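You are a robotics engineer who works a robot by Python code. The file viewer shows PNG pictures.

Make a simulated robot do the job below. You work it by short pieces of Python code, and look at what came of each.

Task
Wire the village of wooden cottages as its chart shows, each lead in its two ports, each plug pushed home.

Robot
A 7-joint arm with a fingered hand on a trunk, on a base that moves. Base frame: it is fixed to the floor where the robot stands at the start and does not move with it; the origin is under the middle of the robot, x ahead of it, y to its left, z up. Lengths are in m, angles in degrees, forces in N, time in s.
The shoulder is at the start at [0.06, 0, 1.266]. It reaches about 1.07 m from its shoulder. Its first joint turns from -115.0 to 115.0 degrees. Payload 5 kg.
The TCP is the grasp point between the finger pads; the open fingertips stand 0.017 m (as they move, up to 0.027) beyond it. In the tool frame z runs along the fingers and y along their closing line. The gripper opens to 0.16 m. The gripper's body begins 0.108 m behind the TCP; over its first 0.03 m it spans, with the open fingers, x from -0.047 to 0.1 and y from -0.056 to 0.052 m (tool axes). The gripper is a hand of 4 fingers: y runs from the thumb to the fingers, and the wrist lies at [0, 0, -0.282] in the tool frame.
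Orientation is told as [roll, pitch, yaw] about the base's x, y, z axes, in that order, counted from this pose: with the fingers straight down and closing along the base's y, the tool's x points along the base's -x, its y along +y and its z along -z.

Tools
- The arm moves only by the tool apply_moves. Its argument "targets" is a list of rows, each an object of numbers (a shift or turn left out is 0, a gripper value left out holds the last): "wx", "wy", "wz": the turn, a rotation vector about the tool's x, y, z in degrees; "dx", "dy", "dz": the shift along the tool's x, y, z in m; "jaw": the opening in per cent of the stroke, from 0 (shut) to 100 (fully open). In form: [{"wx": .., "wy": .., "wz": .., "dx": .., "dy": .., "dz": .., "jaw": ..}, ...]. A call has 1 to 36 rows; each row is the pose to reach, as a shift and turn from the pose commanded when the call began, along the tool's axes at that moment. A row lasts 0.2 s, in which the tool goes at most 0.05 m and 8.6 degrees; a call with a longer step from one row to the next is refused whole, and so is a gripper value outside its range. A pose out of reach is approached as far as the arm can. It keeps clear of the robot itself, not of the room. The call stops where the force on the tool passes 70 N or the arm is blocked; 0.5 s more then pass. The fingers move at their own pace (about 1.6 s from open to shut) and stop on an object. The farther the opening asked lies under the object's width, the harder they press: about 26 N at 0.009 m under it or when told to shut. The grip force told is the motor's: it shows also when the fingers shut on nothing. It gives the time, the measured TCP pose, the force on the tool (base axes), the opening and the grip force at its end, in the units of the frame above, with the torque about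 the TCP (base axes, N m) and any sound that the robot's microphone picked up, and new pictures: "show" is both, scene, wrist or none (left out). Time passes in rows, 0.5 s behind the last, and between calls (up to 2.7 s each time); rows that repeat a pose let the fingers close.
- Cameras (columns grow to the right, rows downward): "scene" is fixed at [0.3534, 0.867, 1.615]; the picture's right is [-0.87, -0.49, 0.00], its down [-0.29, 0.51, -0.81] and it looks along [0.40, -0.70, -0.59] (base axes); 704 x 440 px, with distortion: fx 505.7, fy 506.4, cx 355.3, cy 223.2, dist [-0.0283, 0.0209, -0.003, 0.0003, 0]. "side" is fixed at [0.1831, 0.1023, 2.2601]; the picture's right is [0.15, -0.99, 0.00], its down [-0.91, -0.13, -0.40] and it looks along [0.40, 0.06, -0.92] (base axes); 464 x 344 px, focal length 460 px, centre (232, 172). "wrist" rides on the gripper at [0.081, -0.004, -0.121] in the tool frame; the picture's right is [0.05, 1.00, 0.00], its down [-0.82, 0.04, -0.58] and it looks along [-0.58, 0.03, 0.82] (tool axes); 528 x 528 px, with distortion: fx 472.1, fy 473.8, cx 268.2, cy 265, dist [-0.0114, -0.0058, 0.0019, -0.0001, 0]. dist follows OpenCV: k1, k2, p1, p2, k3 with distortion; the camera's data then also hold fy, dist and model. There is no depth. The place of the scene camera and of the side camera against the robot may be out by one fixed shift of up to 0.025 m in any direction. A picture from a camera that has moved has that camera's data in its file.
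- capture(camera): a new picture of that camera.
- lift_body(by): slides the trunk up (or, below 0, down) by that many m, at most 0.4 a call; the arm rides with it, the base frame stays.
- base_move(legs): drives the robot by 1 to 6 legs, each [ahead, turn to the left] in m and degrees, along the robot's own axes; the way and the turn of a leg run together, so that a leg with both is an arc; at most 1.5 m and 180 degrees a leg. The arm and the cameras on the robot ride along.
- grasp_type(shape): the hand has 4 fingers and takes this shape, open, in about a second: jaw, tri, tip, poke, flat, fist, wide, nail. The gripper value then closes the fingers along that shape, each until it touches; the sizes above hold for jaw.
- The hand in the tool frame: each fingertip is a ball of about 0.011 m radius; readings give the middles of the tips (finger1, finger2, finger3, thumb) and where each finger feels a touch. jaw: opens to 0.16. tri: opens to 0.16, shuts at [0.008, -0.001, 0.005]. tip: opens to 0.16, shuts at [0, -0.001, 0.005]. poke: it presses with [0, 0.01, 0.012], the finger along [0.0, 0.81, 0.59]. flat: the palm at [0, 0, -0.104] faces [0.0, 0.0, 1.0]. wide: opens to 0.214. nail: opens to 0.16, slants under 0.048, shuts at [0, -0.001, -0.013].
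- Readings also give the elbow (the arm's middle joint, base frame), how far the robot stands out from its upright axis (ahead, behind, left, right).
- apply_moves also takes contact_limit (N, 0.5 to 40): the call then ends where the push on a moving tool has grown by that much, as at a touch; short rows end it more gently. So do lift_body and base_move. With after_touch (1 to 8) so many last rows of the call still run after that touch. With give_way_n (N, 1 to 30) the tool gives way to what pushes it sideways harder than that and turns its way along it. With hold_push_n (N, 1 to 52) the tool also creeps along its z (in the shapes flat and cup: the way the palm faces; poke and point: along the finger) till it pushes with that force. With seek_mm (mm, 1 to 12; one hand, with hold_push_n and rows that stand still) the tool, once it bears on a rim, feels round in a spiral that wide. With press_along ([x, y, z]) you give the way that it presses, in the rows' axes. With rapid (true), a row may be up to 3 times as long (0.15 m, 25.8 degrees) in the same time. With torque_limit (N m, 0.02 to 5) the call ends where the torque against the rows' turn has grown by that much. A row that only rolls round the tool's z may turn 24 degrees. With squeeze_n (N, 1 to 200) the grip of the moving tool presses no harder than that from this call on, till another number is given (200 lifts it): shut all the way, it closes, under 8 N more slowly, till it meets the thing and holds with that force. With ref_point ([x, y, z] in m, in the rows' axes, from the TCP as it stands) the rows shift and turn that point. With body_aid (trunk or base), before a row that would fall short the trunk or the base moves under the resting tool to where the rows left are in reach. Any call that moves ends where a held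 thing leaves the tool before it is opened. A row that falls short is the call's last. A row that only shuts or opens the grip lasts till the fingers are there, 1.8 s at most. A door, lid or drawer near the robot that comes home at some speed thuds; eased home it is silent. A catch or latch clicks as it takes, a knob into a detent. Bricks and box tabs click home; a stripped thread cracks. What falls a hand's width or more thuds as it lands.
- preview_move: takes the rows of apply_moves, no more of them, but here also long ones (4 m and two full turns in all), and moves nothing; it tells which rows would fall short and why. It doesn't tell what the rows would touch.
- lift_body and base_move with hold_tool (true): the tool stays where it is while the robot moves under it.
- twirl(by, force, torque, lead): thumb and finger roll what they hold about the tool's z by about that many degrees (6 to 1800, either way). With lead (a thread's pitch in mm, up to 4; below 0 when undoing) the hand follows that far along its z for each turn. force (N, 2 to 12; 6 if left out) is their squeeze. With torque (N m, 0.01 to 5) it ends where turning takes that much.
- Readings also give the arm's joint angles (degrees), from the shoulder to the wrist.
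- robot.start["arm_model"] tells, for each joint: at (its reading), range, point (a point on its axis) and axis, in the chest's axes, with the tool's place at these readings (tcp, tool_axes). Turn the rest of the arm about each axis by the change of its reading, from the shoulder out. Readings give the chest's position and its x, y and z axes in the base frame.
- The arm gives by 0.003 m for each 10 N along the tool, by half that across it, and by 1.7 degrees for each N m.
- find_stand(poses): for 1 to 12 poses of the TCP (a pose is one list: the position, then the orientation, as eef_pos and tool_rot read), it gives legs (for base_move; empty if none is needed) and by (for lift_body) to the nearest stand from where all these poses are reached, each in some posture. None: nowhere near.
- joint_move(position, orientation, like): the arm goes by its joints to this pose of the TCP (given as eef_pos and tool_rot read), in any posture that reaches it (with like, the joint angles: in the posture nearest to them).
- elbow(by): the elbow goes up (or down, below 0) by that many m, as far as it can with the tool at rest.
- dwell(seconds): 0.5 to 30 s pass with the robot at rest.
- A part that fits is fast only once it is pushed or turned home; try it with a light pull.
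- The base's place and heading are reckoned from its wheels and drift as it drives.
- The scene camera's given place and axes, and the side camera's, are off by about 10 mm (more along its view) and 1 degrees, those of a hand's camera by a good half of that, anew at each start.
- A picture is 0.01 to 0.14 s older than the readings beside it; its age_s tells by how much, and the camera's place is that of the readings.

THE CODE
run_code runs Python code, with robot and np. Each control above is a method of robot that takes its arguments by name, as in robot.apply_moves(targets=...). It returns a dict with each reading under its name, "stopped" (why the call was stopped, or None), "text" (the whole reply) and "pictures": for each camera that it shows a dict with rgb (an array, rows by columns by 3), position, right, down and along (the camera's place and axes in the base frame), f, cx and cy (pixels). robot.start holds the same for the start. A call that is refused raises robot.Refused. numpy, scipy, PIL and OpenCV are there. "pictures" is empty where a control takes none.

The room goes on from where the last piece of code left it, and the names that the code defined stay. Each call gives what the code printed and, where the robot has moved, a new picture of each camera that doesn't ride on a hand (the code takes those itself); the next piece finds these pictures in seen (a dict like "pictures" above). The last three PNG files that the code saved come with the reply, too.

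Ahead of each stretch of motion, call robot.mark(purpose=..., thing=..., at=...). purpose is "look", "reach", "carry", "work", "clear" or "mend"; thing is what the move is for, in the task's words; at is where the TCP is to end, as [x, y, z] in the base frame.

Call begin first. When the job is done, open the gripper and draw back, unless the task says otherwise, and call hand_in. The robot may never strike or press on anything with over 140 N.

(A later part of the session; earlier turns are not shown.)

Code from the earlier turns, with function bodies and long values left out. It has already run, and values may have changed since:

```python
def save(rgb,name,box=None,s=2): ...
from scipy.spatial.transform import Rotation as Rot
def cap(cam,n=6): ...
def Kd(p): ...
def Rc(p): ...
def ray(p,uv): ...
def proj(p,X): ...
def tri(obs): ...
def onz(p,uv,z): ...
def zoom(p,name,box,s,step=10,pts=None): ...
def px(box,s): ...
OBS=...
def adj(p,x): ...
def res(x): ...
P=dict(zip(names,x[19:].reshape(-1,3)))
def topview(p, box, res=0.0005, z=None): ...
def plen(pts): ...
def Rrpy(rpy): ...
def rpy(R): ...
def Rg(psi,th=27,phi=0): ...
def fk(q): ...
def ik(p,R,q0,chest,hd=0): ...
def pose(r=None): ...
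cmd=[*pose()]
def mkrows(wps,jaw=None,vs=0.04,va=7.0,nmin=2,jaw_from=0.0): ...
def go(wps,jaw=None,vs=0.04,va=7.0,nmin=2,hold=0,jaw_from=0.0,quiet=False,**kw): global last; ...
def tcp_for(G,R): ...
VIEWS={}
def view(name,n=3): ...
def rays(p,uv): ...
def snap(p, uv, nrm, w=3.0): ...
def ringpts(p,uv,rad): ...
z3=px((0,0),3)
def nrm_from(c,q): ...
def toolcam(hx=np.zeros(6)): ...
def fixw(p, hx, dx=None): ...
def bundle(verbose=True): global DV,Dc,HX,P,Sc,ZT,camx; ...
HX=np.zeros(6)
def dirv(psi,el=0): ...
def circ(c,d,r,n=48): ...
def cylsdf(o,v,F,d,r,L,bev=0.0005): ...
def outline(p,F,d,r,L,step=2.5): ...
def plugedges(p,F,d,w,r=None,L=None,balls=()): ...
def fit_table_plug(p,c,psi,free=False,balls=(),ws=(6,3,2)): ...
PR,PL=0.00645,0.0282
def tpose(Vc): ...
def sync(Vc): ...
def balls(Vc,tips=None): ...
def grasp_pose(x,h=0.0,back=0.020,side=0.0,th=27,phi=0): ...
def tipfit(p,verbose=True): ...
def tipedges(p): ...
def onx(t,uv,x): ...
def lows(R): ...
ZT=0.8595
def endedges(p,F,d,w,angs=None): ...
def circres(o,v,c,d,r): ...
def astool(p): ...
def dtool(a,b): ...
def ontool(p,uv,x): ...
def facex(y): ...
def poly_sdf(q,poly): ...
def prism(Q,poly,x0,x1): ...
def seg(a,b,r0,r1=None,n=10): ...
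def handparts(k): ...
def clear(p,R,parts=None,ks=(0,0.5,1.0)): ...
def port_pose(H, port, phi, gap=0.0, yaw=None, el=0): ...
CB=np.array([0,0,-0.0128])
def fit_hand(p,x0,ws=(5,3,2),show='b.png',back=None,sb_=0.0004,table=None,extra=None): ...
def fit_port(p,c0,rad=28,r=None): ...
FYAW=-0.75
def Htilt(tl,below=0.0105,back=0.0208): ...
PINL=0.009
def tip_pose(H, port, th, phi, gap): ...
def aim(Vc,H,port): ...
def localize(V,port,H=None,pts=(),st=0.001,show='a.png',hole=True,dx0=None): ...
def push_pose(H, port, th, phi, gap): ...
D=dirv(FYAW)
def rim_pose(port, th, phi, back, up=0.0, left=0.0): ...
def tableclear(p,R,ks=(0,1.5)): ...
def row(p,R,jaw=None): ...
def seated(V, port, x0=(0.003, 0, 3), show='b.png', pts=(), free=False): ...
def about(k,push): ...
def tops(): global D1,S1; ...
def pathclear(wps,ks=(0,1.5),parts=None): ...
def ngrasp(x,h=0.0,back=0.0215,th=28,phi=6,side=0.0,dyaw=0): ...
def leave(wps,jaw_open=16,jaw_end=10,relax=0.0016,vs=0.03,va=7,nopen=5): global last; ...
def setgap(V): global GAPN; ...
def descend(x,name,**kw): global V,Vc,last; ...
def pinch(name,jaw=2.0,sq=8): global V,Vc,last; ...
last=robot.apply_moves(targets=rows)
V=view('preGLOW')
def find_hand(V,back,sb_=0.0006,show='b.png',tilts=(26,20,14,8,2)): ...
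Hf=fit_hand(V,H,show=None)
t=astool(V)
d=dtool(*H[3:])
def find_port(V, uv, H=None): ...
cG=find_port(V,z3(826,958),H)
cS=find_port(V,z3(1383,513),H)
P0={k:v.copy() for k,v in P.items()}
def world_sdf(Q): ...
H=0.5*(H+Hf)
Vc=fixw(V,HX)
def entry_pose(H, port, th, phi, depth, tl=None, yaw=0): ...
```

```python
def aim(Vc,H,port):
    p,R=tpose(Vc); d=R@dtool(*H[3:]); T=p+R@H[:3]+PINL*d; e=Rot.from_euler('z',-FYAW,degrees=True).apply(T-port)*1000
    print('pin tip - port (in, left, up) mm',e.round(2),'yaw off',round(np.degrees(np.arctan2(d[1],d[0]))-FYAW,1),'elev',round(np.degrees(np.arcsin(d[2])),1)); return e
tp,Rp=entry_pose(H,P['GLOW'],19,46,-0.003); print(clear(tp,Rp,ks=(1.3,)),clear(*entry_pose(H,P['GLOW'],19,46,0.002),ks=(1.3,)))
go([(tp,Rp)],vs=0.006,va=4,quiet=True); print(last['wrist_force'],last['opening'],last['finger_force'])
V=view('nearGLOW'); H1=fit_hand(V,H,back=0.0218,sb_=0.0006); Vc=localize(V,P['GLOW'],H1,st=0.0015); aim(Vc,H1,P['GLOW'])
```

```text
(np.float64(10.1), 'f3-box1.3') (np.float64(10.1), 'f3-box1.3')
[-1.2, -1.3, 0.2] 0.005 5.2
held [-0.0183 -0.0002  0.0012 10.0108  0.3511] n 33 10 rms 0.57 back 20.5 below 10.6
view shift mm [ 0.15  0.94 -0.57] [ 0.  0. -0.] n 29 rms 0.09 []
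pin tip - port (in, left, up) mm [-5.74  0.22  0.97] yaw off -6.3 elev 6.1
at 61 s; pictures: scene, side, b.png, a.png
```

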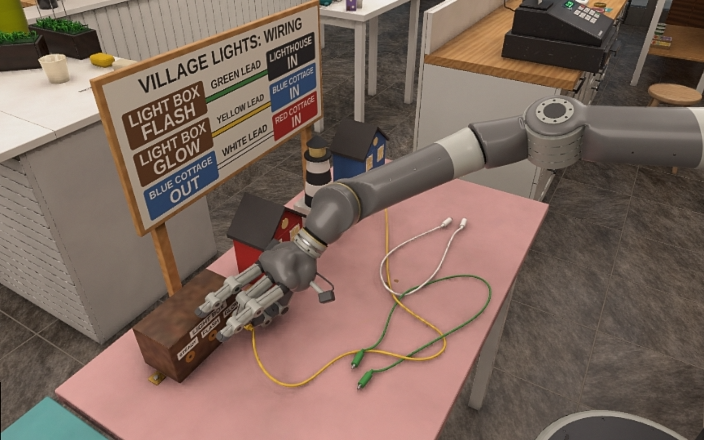

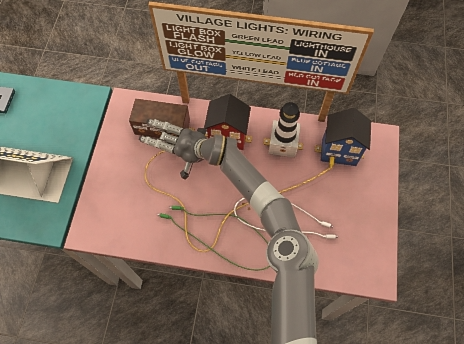

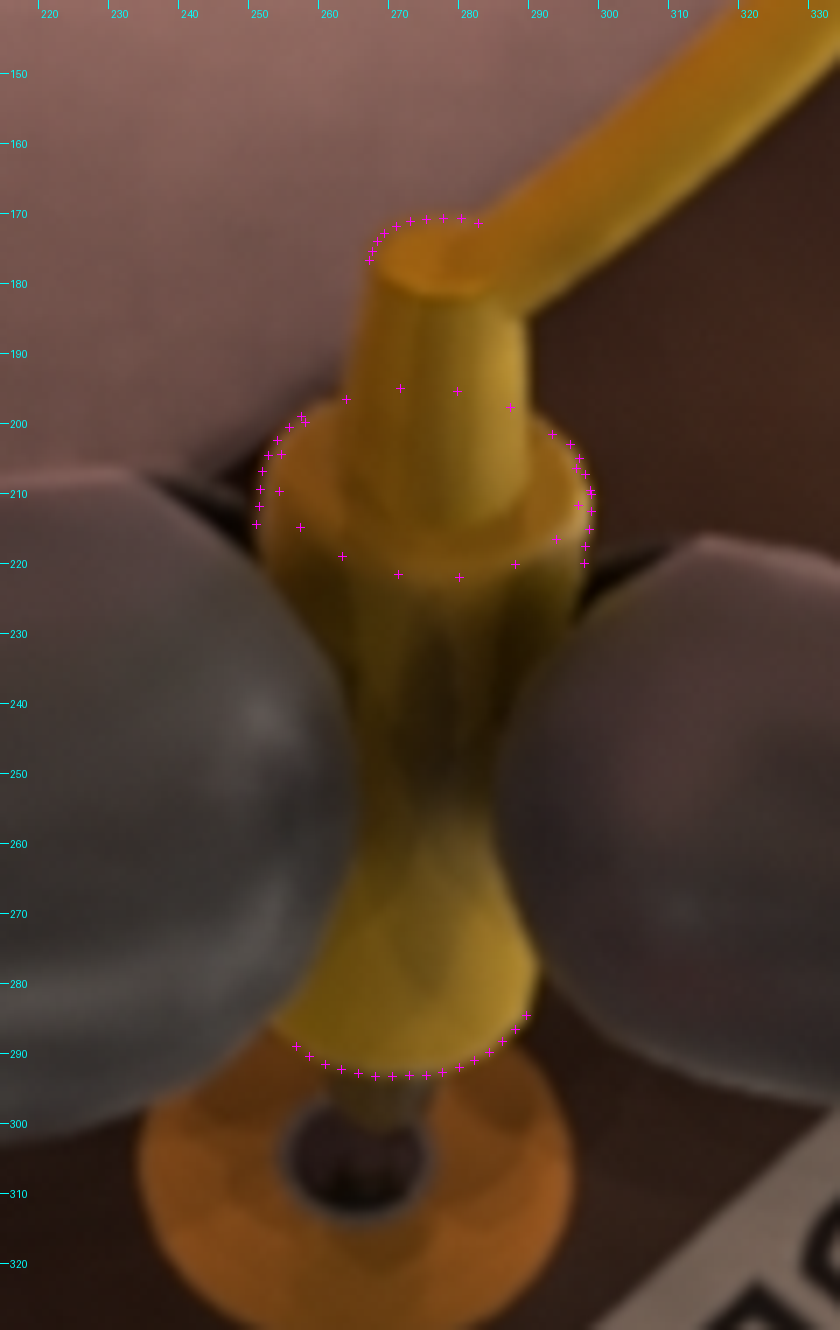

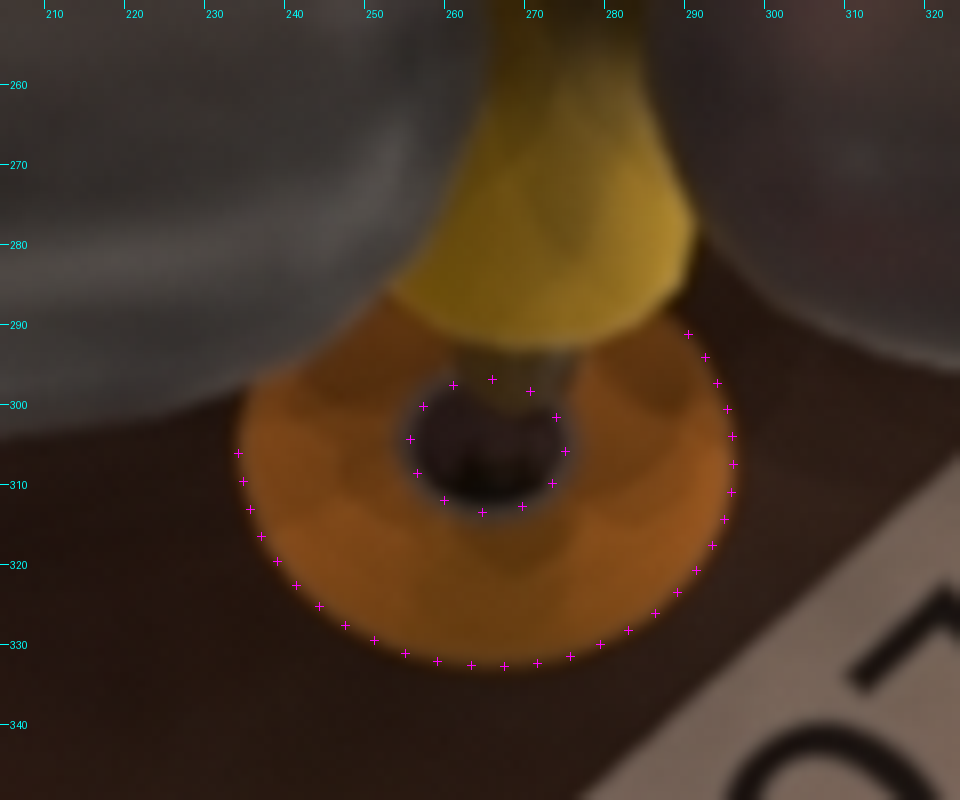

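```python
H=fit_hand(V,H,back=0.0222,sb_=0.0001,show=None); aim(Vc,H,P['GLOW']); sync(Vc)
def enter(H,port,th,phi,name,th2=None,lim=3.5,d0=-0.002,yaw=0):
    global last,V,Vc
    th2=th if th2 is None else th2
    ps=[entry_pose(H,port,th,phi,d0,yaw=yaw)]
    for dep,k in((-0.0005,0),(0.001,0),(0.002,0.2),(0.0028,0.45),(0.0036,0.7),(0.0044,0.9),(0.0053,1),(0.0063,1),(0.0073,1)):
        t_=th+(th2-th)*k; ps.append(entry_pose(H,port,t_,phi,dep,H[3]+(t_-H[3])*k,yaw=yaw))
    last=robot.apply_moves(targets=[row(*q) for q in ps],contact_limit=lim); print(last['text'])
    V=view(name)
robot.mark(purpose='work',thing='yellow lead plug into light box GLOW',at=list(map(float,entry_pose(H,P['GLOW'],20,46,0.004,20)[0])))
enter(H,P['GLOW'],19,46,'inGLOW',20)
H2=find_hand(V,0.0218,0.0004); Vc=localize(V,P['GLOW'],H2,st=0.0015); aim(Vc,H2,P['GLOW'])
```

```text
held [-0.0203 -0.      0.0033  7.0462  0.1733] n 34 10 rms 0.93 back 22.1 below 13.5
pin tip - port (in, left, up) mm [-3.31  0.98  0.41] yaw off -8.6 elev 8.0
time_s: 63.2
eef_pos: [0.8534, 0.4123, 0.9019]
tool_rot: [47.3, -13.5, -15.7]
wrist_force: [0.0, 0.9, -0.5]
wrist_torque: [0.0, 0.01, -0.03]
opening: 0.0031
finger_force: 0.1
shape: nail
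fingertips: [[0.03, 0.1214, -0.012], [0.0002, 0.0123, -0.0118], [-0.0296, 0.1236, -0.0141], [0.0006, -0.0143, -0.0141]]
joint angles: [3.1, 94.8, 65.0, 45.0, -46.0, 31.7, -75.2]
elbow: [0.4463, 0.0129, 1.2191]
joints allow a turn about the tool's z of: [290.0, -100.0]
trunk travel left (down, up): [-0.876, 0.114]
robot x, y, heading: [0.0, -0.0023, -0.2]
stands out: [0.893, 0.302, 0.512, 0.345]
chest position: [0.0001, -0.0006, 1.2675]
chest axes: [[1.0, 0.0, -0.0001], [0.0, 1.0, -0.0001], [0.0001, 0.0001, 1.0]]
stopped in row 9: the held thing left the tool; the commanded pose is now the measured one
held [-0.0196  0.0014 -0.0014 -2.6707  4.8018] n 20 8 rms 1.97 back 19.1 below 12.3
Traceback (most recent call last):
  File "code57", line 13, in <module>
    H2=find_hand(V,0.0218,0.0004); Vc=localize(V,P['GLOW'],H2,st=0.0015); aim(Vc,H2,P['GLOW'])
                                      ~~~~~~~~^^^^^^^^^^^^^^^^^^^^^^^^^^
  File "code33", line 17, in localize
    s=least_squares(f,np.zeros(6),loss='soft_l1',x_scale=1e-3); x=s.x
  File "code33", line 13, in f
    q=adj(Vc,np.r_[x[:3]+Rot.from_rotvec(x[3:]).apply(Vc['position']-port)-(Vc['position']-port),x[3:]]); o,v=rays(q,e)
                                                                                                              ~~~~^^^^^
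  File "code10", line 4, in rays
    K,d=Kd(p); x=cv2.undistortPoints(np.asarray(uv,float).reshape(-1,1,2),K,d)[:,0]
                 ~~~~~~~~~~~~~~~~~~~^^^^^^^^^^^^^^^^^^^^^^^^^^^^^^^^^^^^^^^^^^
cv2.error: OpenCV(4.12.0) /io/opencv/modules/calib3d/src/undistort.dispatch.cpp:347: error: (-215:Assertion failed) CV_IS_MAT(_src) && CV_IS_MAT(_dst) && (_src->rows == 1 || _src->cols == 1) && (_dst->rows == 1 || _dst->cols == 1) && _src->cols + _src->rows - 1 == _dst->rows + _dst->cols - 1 && (CV_MAT_TYPE(_src->type) == CV_32FC2 || CV_MAT_TYPE(_src->type) == CV_64FC2) && (CV_MAT_TYPE(_dst->type) == CV_32FC2 || CV_MAT_TYPE(_dst->type) == CV_64FC2) in function 'cvUndistortPointsInternal'
at 63 s; pictures: scene, side, b.png
```

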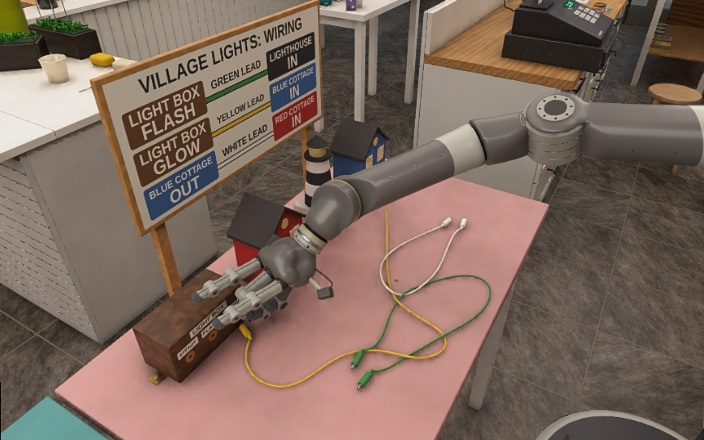

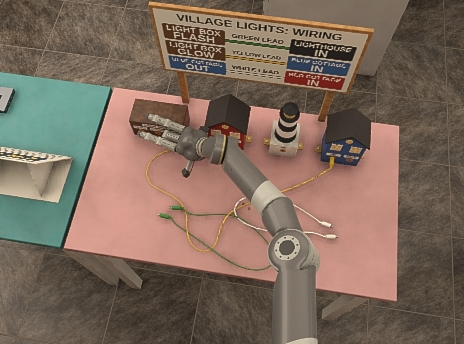

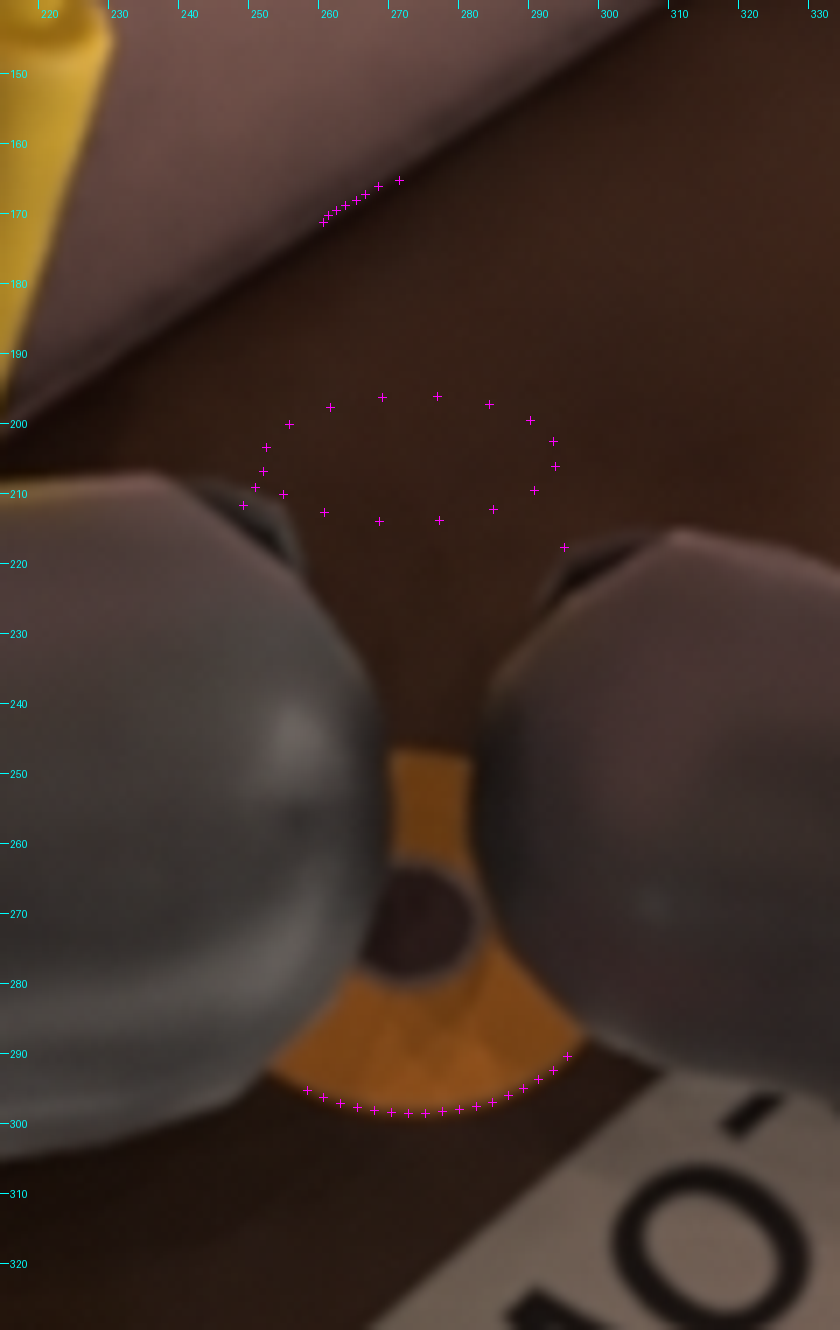

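```python
Vc=localize(V,P['GLOW'],None,st=0.0015,show=None); sync(Vc)
zoom(V,'c.png',(0,0,528,528),3,20)
tops()
```

```text
view shift mm [-0.26  0.78 -0.4 ] [-0. -0. -0.] n 11 rms 0.08 []
at 63 s; pictures: c.png, a.png, b.png
```

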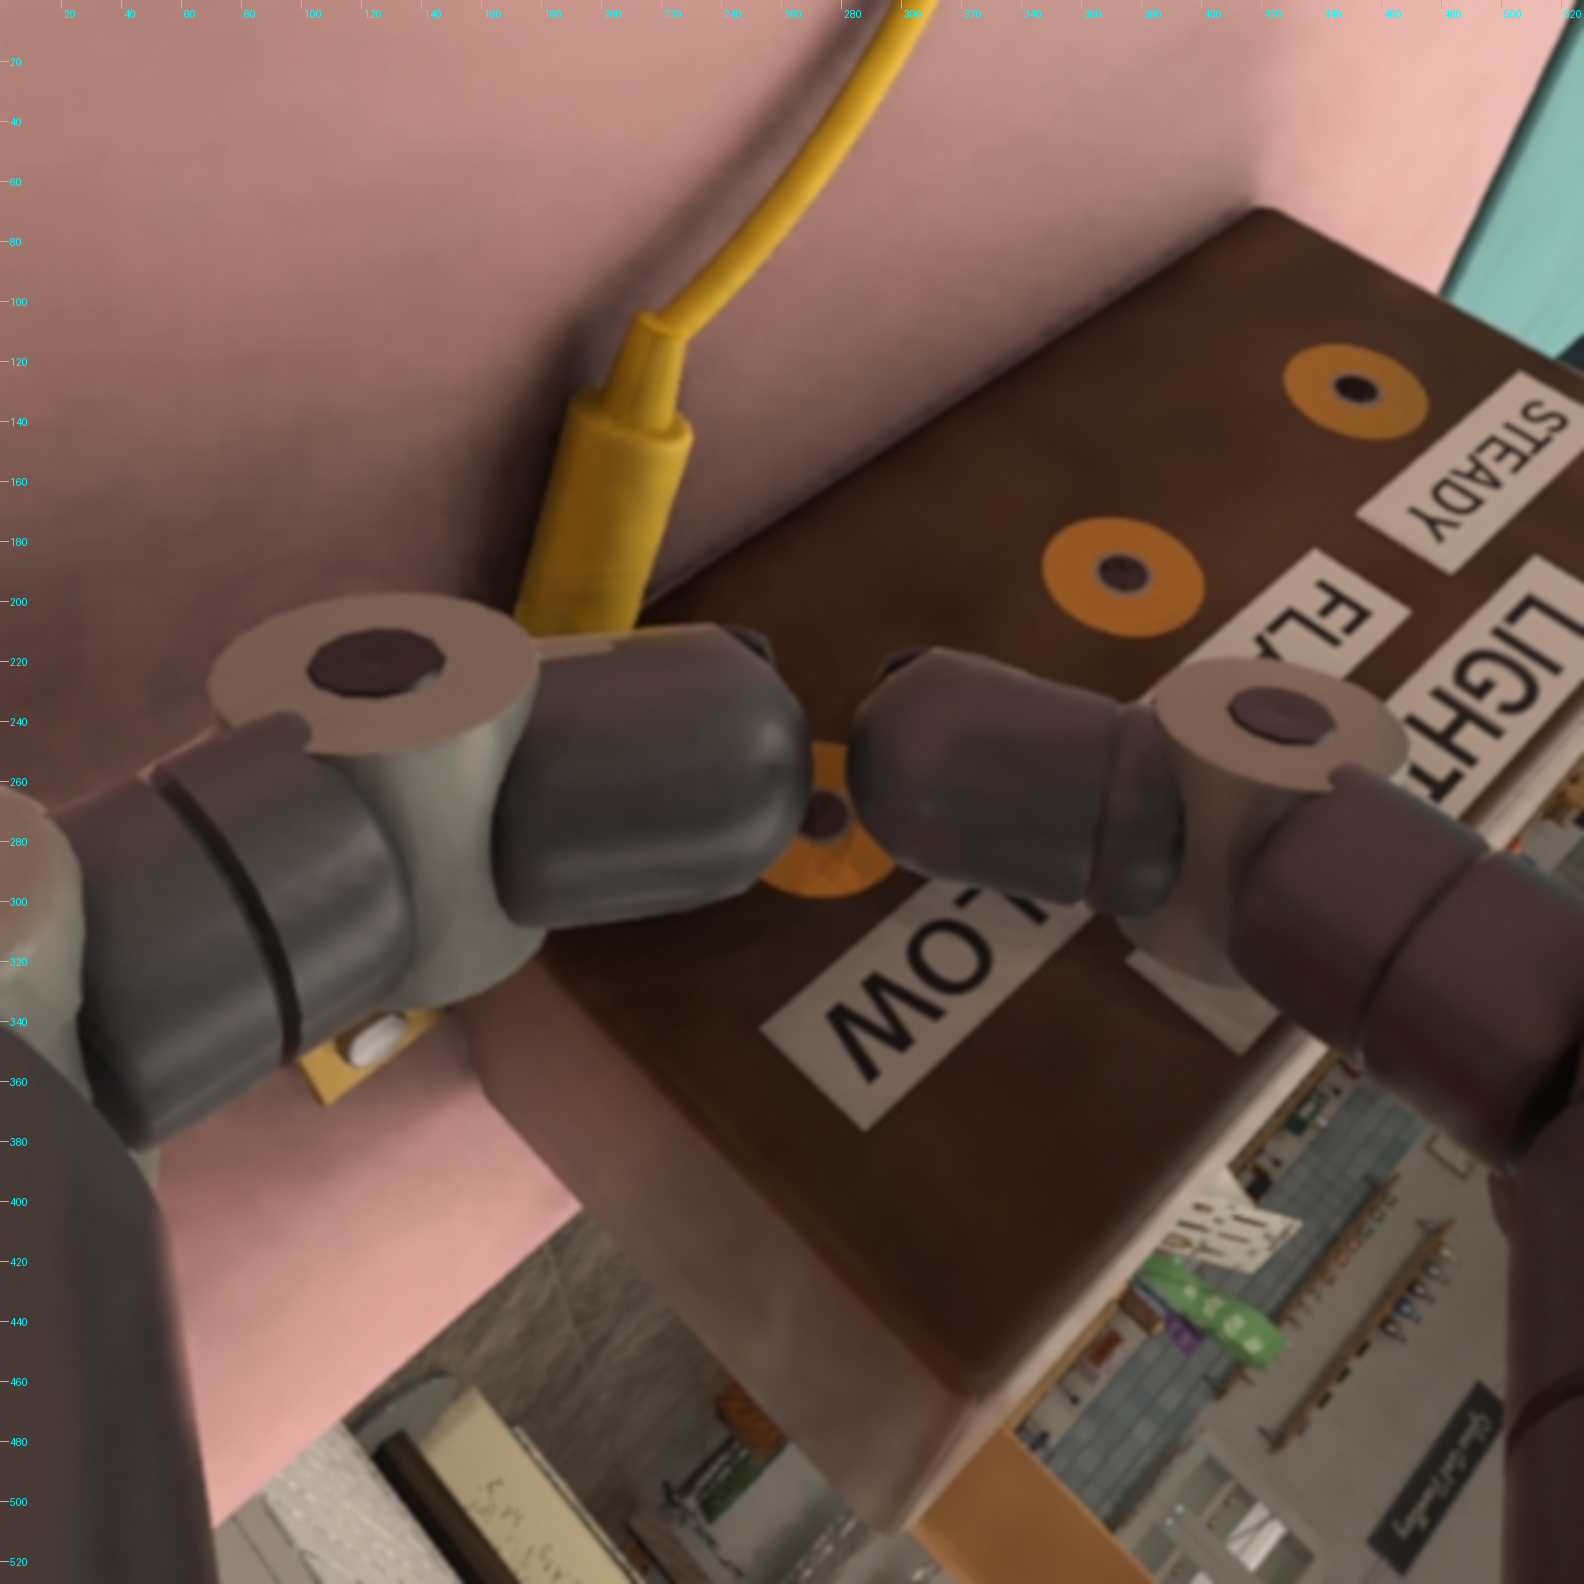

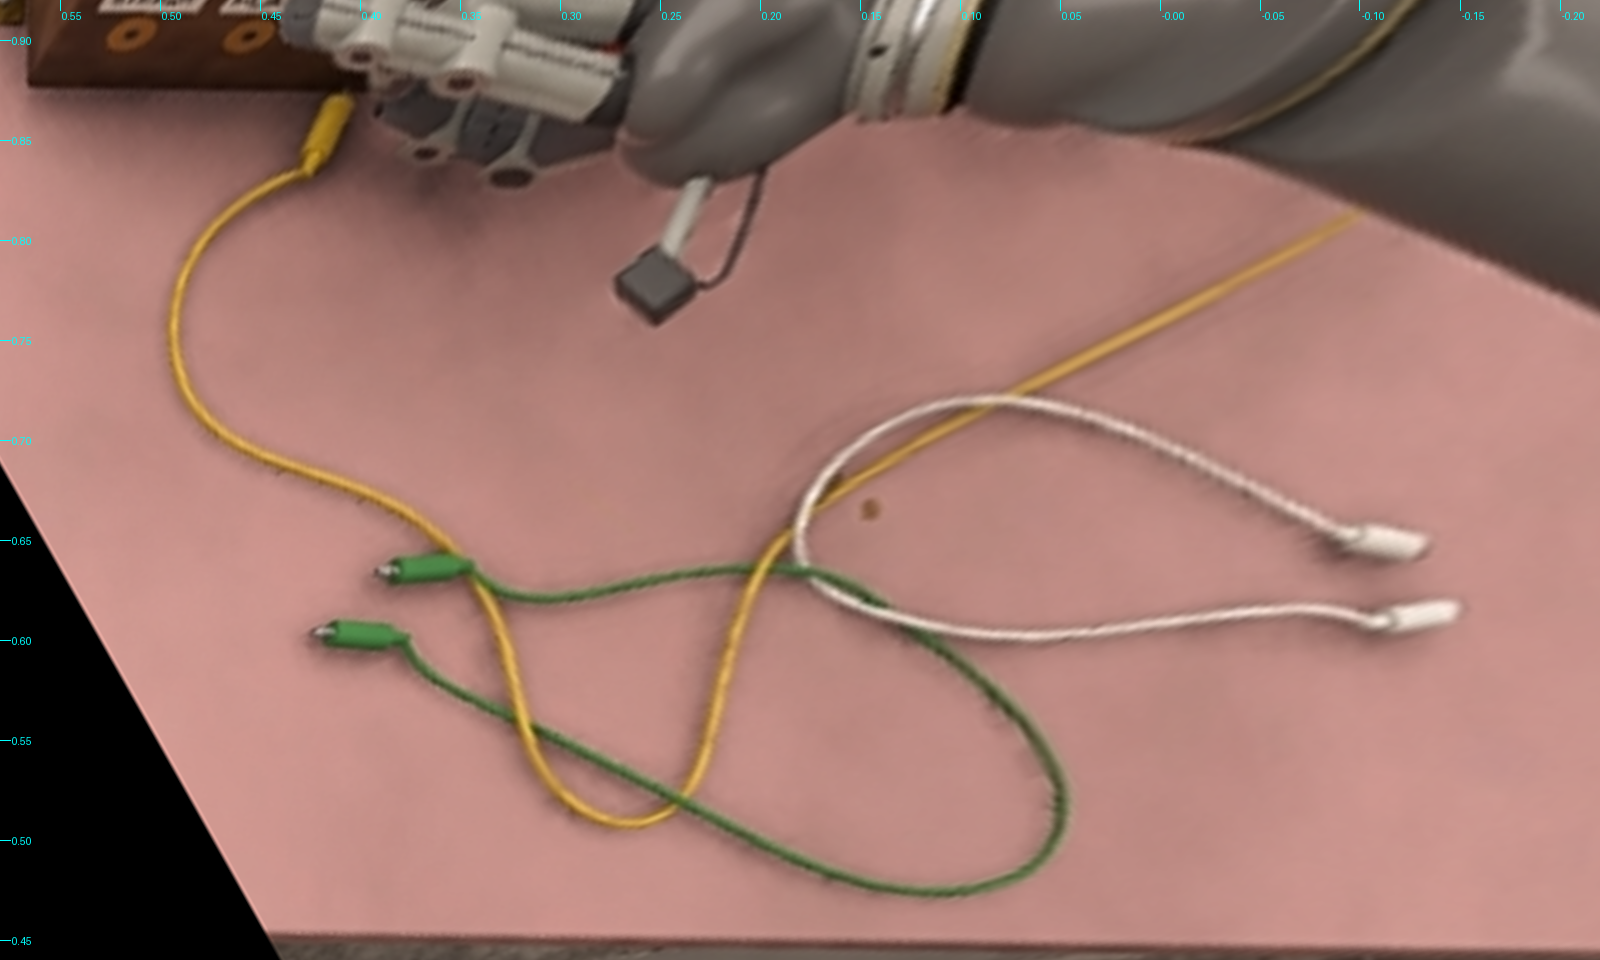

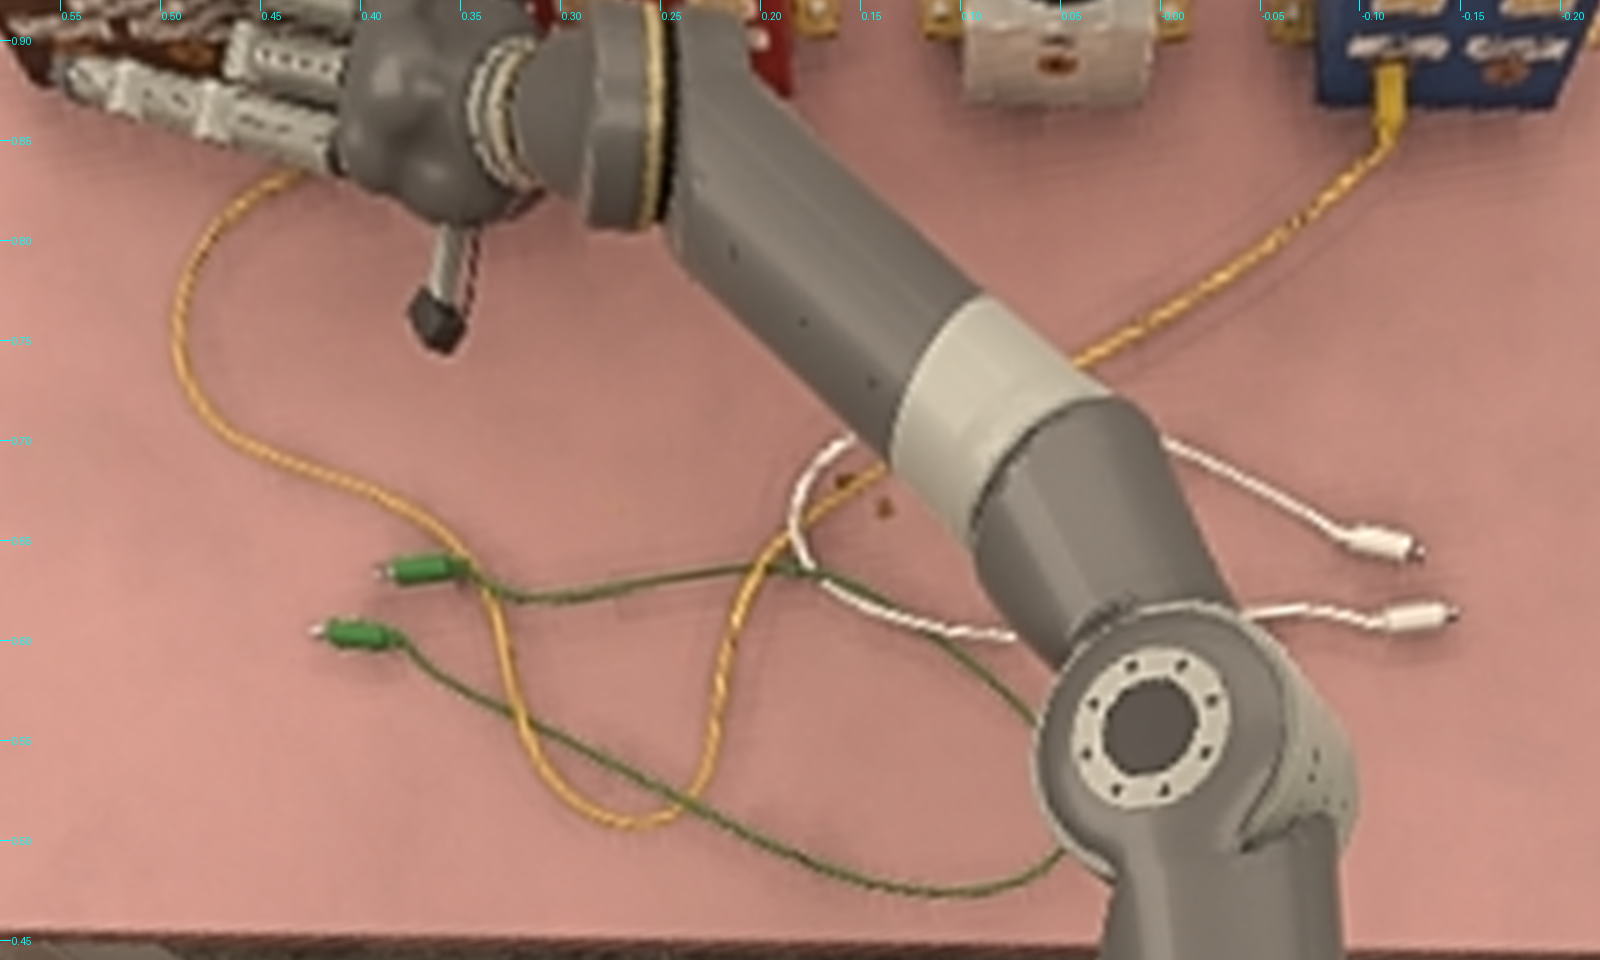

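```python
tf=tipfit(V); p,R=tpose(Vc); bl=[(p+R@(tf[0]+k*np.array([0,-0.024,-0.01])),0.0135+0.004*k) for k in np.linspace(0,1,6)]
c=onz(Vc,z3(590,560),ZT+PR); print(c)
xA,eA=fit_table_plug(Vc,c,-25,balls=bl,ws=(12,8,5,3,2))
F=np.array([xA[0],xA[1],ZT+PR])+dirv(xA[2])*PL/2; print('front',F,'pin tip',F+dirv(xA[2])*PINL,'wall',facex(F[1])+0.002)
zoom(V,'a.png',(120,60,320,260),6,10,eA)
P['FLASH']=P['FLASH']; print(P['FLASH'],proj(Vc,P['FLASH']),z3(1124,574))
for bk in(0.020,0.024):
  for th,ph in((28,6),(15,3.5),(0,0.5)):
    print(bk,th,[(hd,*map(str,clear(*ngrasp(xA,back=bk,th=th,phi=ph,dyaw=hd-xA[2]),ks=(0,))),*map(str,clear(*ngrasp(xA,back=bk,th=th,phi=ph,dyaw=hd-xA[2]),ks=(1.2,)))) for hd in(0,6,12,18)])
```

```text
[0.8603 0.412  0.8661]
plug [  0.857    0.4137 -24.9457   0.0065   0.0282] rms mm 0.09464047908905554 59
front [0.8697 0.4078 0.8661] pin tip [0.8779 0.404  0.8661] wall 0.8777779562647569
[0.8787 0.4712 0.8998] [373.6055 191.6159] [374.1667 190.8333]
0.02 28 [(0, '-9.3', 'f3-box0', '-17.2', 'f3-box1.2'), (6, '3.4', 'f3-box0', '-6.6', 'f3-box1.2'), (12, '8.2', 'th-box0', '4.3', 'f3-box1.2'), (18, '4.5', 'th-box0', '4.5', 'th-box1.2')]
0.02 15 [(0, '-12.1', 'f3-box0', '-16.6', 'f3-box1.2'), (6, '0.7', 'f3-box0', '-5.9', 'f3-box1.2'), (12, '6.3', 'th-box0', '5.1', 'f3-box1.2'), (18, '2.4', 'th-box0', '2.4', 'th-box1.2')]
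0.02 0 [(0, '-15.9', 'f3-box0', '-16.0', 'f3-box1.2'), (6, '-9.6', 'f3-box0', '-10.6', 'f3-box1.2'), (12, '-3.2', 'f3-box0', '-5.3', 'f3-box1.2'), (18, '-0.4', 'th-box0', '-0.4', 'th-box1.2')]
0.024 28 [(0, '-5.6', 'f3-box0', '-13.5', 'f3-box1.2'), (6, '7.0', 'f3-box0', '-2.9', 'f3-box1.2'), (12, '11.6', 'th-box0', '7.9', 'f3-box1.2'), (18, '7.6', 'th-box0', '7.6', 'th-box1.2')]
0.024 15 [(0, '-8.5', 'f3-box0', '-13.0', 'f3-box1.2'), (6, '4.4', 'f3-box0', '-2.2', 'f3-box1.2'), (12, '9.6', 'th-box0', '8.8', 'f3-box1.2'), (18, '5.4', 'th-box0', '5.4', 'th-box1.2')]
0.024 0 [(0, '-12.2', 'f3-box0', '-12.4', 'f3-box1.2'), (6, '-6.0', 'f3-box0', '-7.1', 'f3-box1.2'), (12, '0.3', 'f3-box0', '-1.7', 'f3-box1.2'), (18, '2.5', 'th-box0', '2.5', 'th-box1.2')]
at 63 s; pictures: a.png
```

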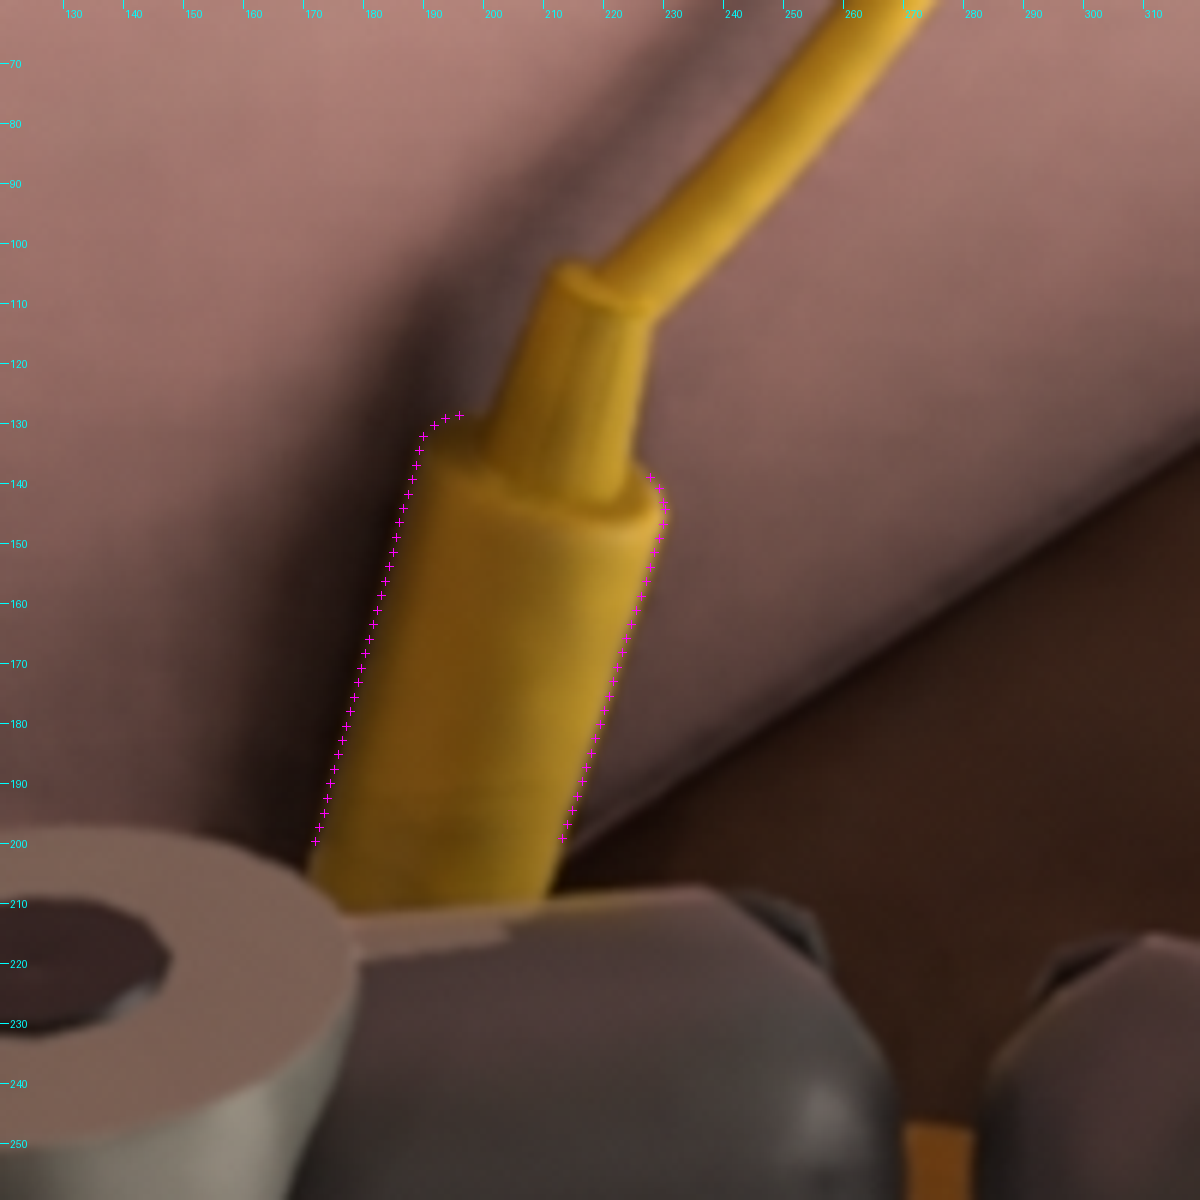

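```python
import inspect
names=['Rg','row','mkrows','go','leave','ngrasp','setgap','descend','pinch','fit_table_plug','tipfit','fit_hand','find_hand','Htilt','localize','find_port','aim','entry_pose','tip_pose','enter','rim_pose','seated','clear','tableclear','pathclear','view','fixw','tpose','sync','tops','zoom']
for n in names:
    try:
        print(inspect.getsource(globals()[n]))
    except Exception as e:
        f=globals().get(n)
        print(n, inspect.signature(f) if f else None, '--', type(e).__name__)
tops()
```

```text
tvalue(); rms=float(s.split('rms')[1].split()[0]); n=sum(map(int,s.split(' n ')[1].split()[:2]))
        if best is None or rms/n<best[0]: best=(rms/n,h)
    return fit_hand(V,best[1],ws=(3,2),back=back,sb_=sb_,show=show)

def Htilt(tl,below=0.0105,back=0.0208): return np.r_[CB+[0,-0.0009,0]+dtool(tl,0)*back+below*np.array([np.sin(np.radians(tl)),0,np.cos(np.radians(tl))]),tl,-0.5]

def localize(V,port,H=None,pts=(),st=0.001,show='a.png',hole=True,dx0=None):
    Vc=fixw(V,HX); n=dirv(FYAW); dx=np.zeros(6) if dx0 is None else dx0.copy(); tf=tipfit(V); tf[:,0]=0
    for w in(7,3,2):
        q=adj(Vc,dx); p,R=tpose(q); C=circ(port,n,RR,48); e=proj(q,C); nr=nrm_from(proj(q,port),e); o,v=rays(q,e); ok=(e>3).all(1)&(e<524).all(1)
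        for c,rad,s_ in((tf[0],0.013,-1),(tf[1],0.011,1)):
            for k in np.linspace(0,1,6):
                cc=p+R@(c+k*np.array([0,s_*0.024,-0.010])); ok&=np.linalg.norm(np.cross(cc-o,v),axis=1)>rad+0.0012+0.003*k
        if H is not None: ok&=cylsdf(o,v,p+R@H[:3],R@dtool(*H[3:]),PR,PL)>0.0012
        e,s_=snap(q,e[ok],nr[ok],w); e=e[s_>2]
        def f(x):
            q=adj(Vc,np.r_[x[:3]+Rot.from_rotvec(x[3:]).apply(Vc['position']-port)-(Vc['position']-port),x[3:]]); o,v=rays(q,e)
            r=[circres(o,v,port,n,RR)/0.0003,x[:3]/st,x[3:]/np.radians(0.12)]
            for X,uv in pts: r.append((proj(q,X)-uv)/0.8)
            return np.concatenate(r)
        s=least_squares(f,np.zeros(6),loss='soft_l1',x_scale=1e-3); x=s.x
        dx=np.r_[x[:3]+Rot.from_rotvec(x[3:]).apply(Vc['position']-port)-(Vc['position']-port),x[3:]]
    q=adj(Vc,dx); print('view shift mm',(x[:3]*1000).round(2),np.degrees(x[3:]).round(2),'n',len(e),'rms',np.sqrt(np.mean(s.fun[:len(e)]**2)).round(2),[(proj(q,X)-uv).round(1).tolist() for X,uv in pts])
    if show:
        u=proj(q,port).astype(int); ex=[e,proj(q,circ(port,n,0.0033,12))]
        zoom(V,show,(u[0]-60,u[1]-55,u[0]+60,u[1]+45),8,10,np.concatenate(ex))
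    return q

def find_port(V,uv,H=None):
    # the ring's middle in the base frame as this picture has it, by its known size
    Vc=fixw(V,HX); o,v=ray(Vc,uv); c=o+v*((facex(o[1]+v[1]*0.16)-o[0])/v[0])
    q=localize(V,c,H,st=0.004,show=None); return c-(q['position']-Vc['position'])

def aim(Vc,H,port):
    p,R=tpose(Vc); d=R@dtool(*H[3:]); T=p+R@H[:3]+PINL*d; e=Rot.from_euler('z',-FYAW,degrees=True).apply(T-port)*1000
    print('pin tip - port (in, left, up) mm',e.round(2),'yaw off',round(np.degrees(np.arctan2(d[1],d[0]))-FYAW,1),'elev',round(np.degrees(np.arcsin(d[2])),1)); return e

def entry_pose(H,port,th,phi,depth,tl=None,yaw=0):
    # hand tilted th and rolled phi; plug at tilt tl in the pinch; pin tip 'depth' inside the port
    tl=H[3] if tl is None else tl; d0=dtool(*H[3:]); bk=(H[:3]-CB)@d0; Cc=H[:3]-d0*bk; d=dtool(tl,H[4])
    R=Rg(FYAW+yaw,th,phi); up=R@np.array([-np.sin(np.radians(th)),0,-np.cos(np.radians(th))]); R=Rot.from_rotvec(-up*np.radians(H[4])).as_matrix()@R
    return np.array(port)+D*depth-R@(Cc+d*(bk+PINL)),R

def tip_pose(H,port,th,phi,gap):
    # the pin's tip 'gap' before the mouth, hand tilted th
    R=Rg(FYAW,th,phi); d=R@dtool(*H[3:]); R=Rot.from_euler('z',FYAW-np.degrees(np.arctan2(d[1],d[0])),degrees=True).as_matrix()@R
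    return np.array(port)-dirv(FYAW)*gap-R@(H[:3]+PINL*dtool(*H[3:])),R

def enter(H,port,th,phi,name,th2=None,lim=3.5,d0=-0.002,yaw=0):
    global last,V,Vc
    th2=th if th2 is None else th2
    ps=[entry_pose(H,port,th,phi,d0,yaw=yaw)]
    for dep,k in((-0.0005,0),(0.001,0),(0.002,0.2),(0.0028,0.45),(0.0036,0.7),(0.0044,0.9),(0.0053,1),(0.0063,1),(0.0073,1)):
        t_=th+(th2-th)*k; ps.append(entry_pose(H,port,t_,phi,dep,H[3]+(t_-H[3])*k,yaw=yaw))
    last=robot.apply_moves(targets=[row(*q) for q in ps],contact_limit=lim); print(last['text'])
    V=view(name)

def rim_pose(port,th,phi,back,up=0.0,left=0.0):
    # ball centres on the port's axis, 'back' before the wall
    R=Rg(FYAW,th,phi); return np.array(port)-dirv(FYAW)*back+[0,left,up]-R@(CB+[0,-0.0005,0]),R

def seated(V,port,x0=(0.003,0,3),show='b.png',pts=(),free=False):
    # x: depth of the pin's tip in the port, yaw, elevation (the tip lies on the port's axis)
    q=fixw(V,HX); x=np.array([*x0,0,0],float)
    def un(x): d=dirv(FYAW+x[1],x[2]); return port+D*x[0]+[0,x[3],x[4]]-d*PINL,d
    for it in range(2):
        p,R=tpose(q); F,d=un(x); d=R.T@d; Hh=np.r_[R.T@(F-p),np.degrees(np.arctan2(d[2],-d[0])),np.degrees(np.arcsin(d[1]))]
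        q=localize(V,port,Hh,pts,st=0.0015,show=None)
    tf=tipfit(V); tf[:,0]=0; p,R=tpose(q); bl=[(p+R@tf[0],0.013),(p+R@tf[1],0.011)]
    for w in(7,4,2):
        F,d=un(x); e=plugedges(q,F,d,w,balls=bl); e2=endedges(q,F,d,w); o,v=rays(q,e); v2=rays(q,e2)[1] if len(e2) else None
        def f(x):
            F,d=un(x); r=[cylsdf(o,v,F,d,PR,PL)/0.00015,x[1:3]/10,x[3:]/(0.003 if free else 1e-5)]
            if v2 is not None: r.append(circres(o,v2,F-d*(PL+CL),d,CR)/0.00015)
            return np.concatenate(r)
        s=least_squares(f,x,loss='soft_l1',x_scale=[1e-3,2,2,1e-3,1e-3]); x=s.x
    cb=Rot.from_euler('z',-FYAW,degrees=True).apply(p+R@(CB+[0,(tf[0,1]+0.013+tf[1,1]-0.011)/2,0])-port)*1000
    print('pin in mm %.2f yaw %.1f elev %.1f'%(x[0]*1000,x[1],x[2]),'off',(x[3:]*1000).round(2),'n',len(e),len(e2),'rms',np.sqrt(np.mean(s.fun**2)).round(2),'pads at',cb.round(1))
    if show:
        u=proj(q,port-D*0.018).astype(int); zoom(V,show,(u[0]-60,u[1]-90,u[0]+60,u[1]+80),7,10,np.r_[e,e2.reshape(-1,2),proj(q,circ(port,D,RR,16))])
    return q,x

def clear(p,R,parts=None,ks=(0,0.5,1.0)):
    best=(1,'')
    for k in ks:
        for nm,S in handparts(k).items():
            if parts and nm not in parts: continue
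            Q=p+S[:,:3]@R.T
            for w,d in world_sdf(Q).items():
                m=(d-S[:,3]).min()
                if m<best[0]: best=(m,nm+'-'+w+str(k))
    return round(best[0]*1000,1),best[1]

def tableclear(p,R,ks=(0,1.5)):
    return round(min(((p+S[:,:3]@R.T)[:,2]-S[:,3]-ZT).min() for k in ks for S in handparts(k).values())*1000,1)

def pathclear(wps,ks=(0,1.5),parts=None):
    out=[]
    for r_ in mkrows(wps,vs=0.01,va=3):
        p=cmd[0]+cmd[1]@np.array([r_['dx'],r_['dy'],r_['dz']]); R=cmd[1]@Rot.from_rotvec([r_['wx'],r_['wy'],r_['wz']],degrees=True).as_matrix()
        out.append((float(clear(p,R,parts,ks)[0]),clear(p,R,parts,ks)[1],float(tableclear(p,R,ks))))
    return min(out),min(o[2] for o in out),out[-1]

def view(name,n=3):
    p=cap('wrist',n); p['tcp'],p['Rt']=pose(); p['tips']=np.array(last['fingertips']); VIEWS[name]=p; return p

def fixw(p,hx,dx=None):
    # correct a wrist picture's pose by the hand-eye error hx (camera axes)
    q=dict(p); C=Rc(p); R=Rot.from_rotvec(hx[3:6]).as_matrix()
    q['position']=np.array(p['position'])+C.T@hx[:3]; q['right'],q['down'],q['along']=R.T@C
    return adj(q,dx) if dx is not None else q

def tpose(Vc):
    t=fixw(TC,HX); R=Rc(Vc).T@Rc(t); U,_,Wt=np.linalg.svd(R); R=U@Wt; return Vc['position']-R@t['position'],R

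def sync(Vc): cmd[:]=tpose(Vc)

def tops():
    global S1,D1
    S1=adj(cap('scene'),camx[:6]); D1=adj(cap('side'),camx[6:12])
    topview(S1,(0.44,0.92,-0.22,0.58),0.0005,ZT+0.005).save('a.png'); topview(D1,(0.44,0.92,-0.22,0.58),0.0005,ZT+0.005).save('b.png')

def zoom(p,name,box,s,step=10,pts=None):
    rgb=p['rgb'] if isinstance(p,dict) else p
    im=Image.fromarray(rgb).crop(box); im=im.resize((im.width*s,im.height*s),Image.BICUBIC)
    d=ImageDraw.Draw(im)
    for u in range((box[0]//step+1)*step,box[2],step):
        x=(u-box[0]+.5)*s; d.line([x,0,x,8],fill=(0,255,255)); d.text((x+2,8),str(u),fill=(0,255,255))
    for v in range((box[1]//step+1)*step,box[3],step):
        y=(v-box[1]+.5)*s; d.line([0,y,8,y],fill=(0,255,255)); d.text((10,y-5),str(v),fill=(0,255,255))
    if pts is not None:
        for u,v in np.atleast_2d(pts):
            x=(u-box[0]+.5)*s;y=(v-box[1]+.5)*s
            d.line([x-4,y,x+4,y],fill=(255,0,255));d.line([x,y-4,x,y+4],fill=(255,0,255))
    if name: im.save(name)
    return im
at 63 s; pictures: a.png, b.png
```

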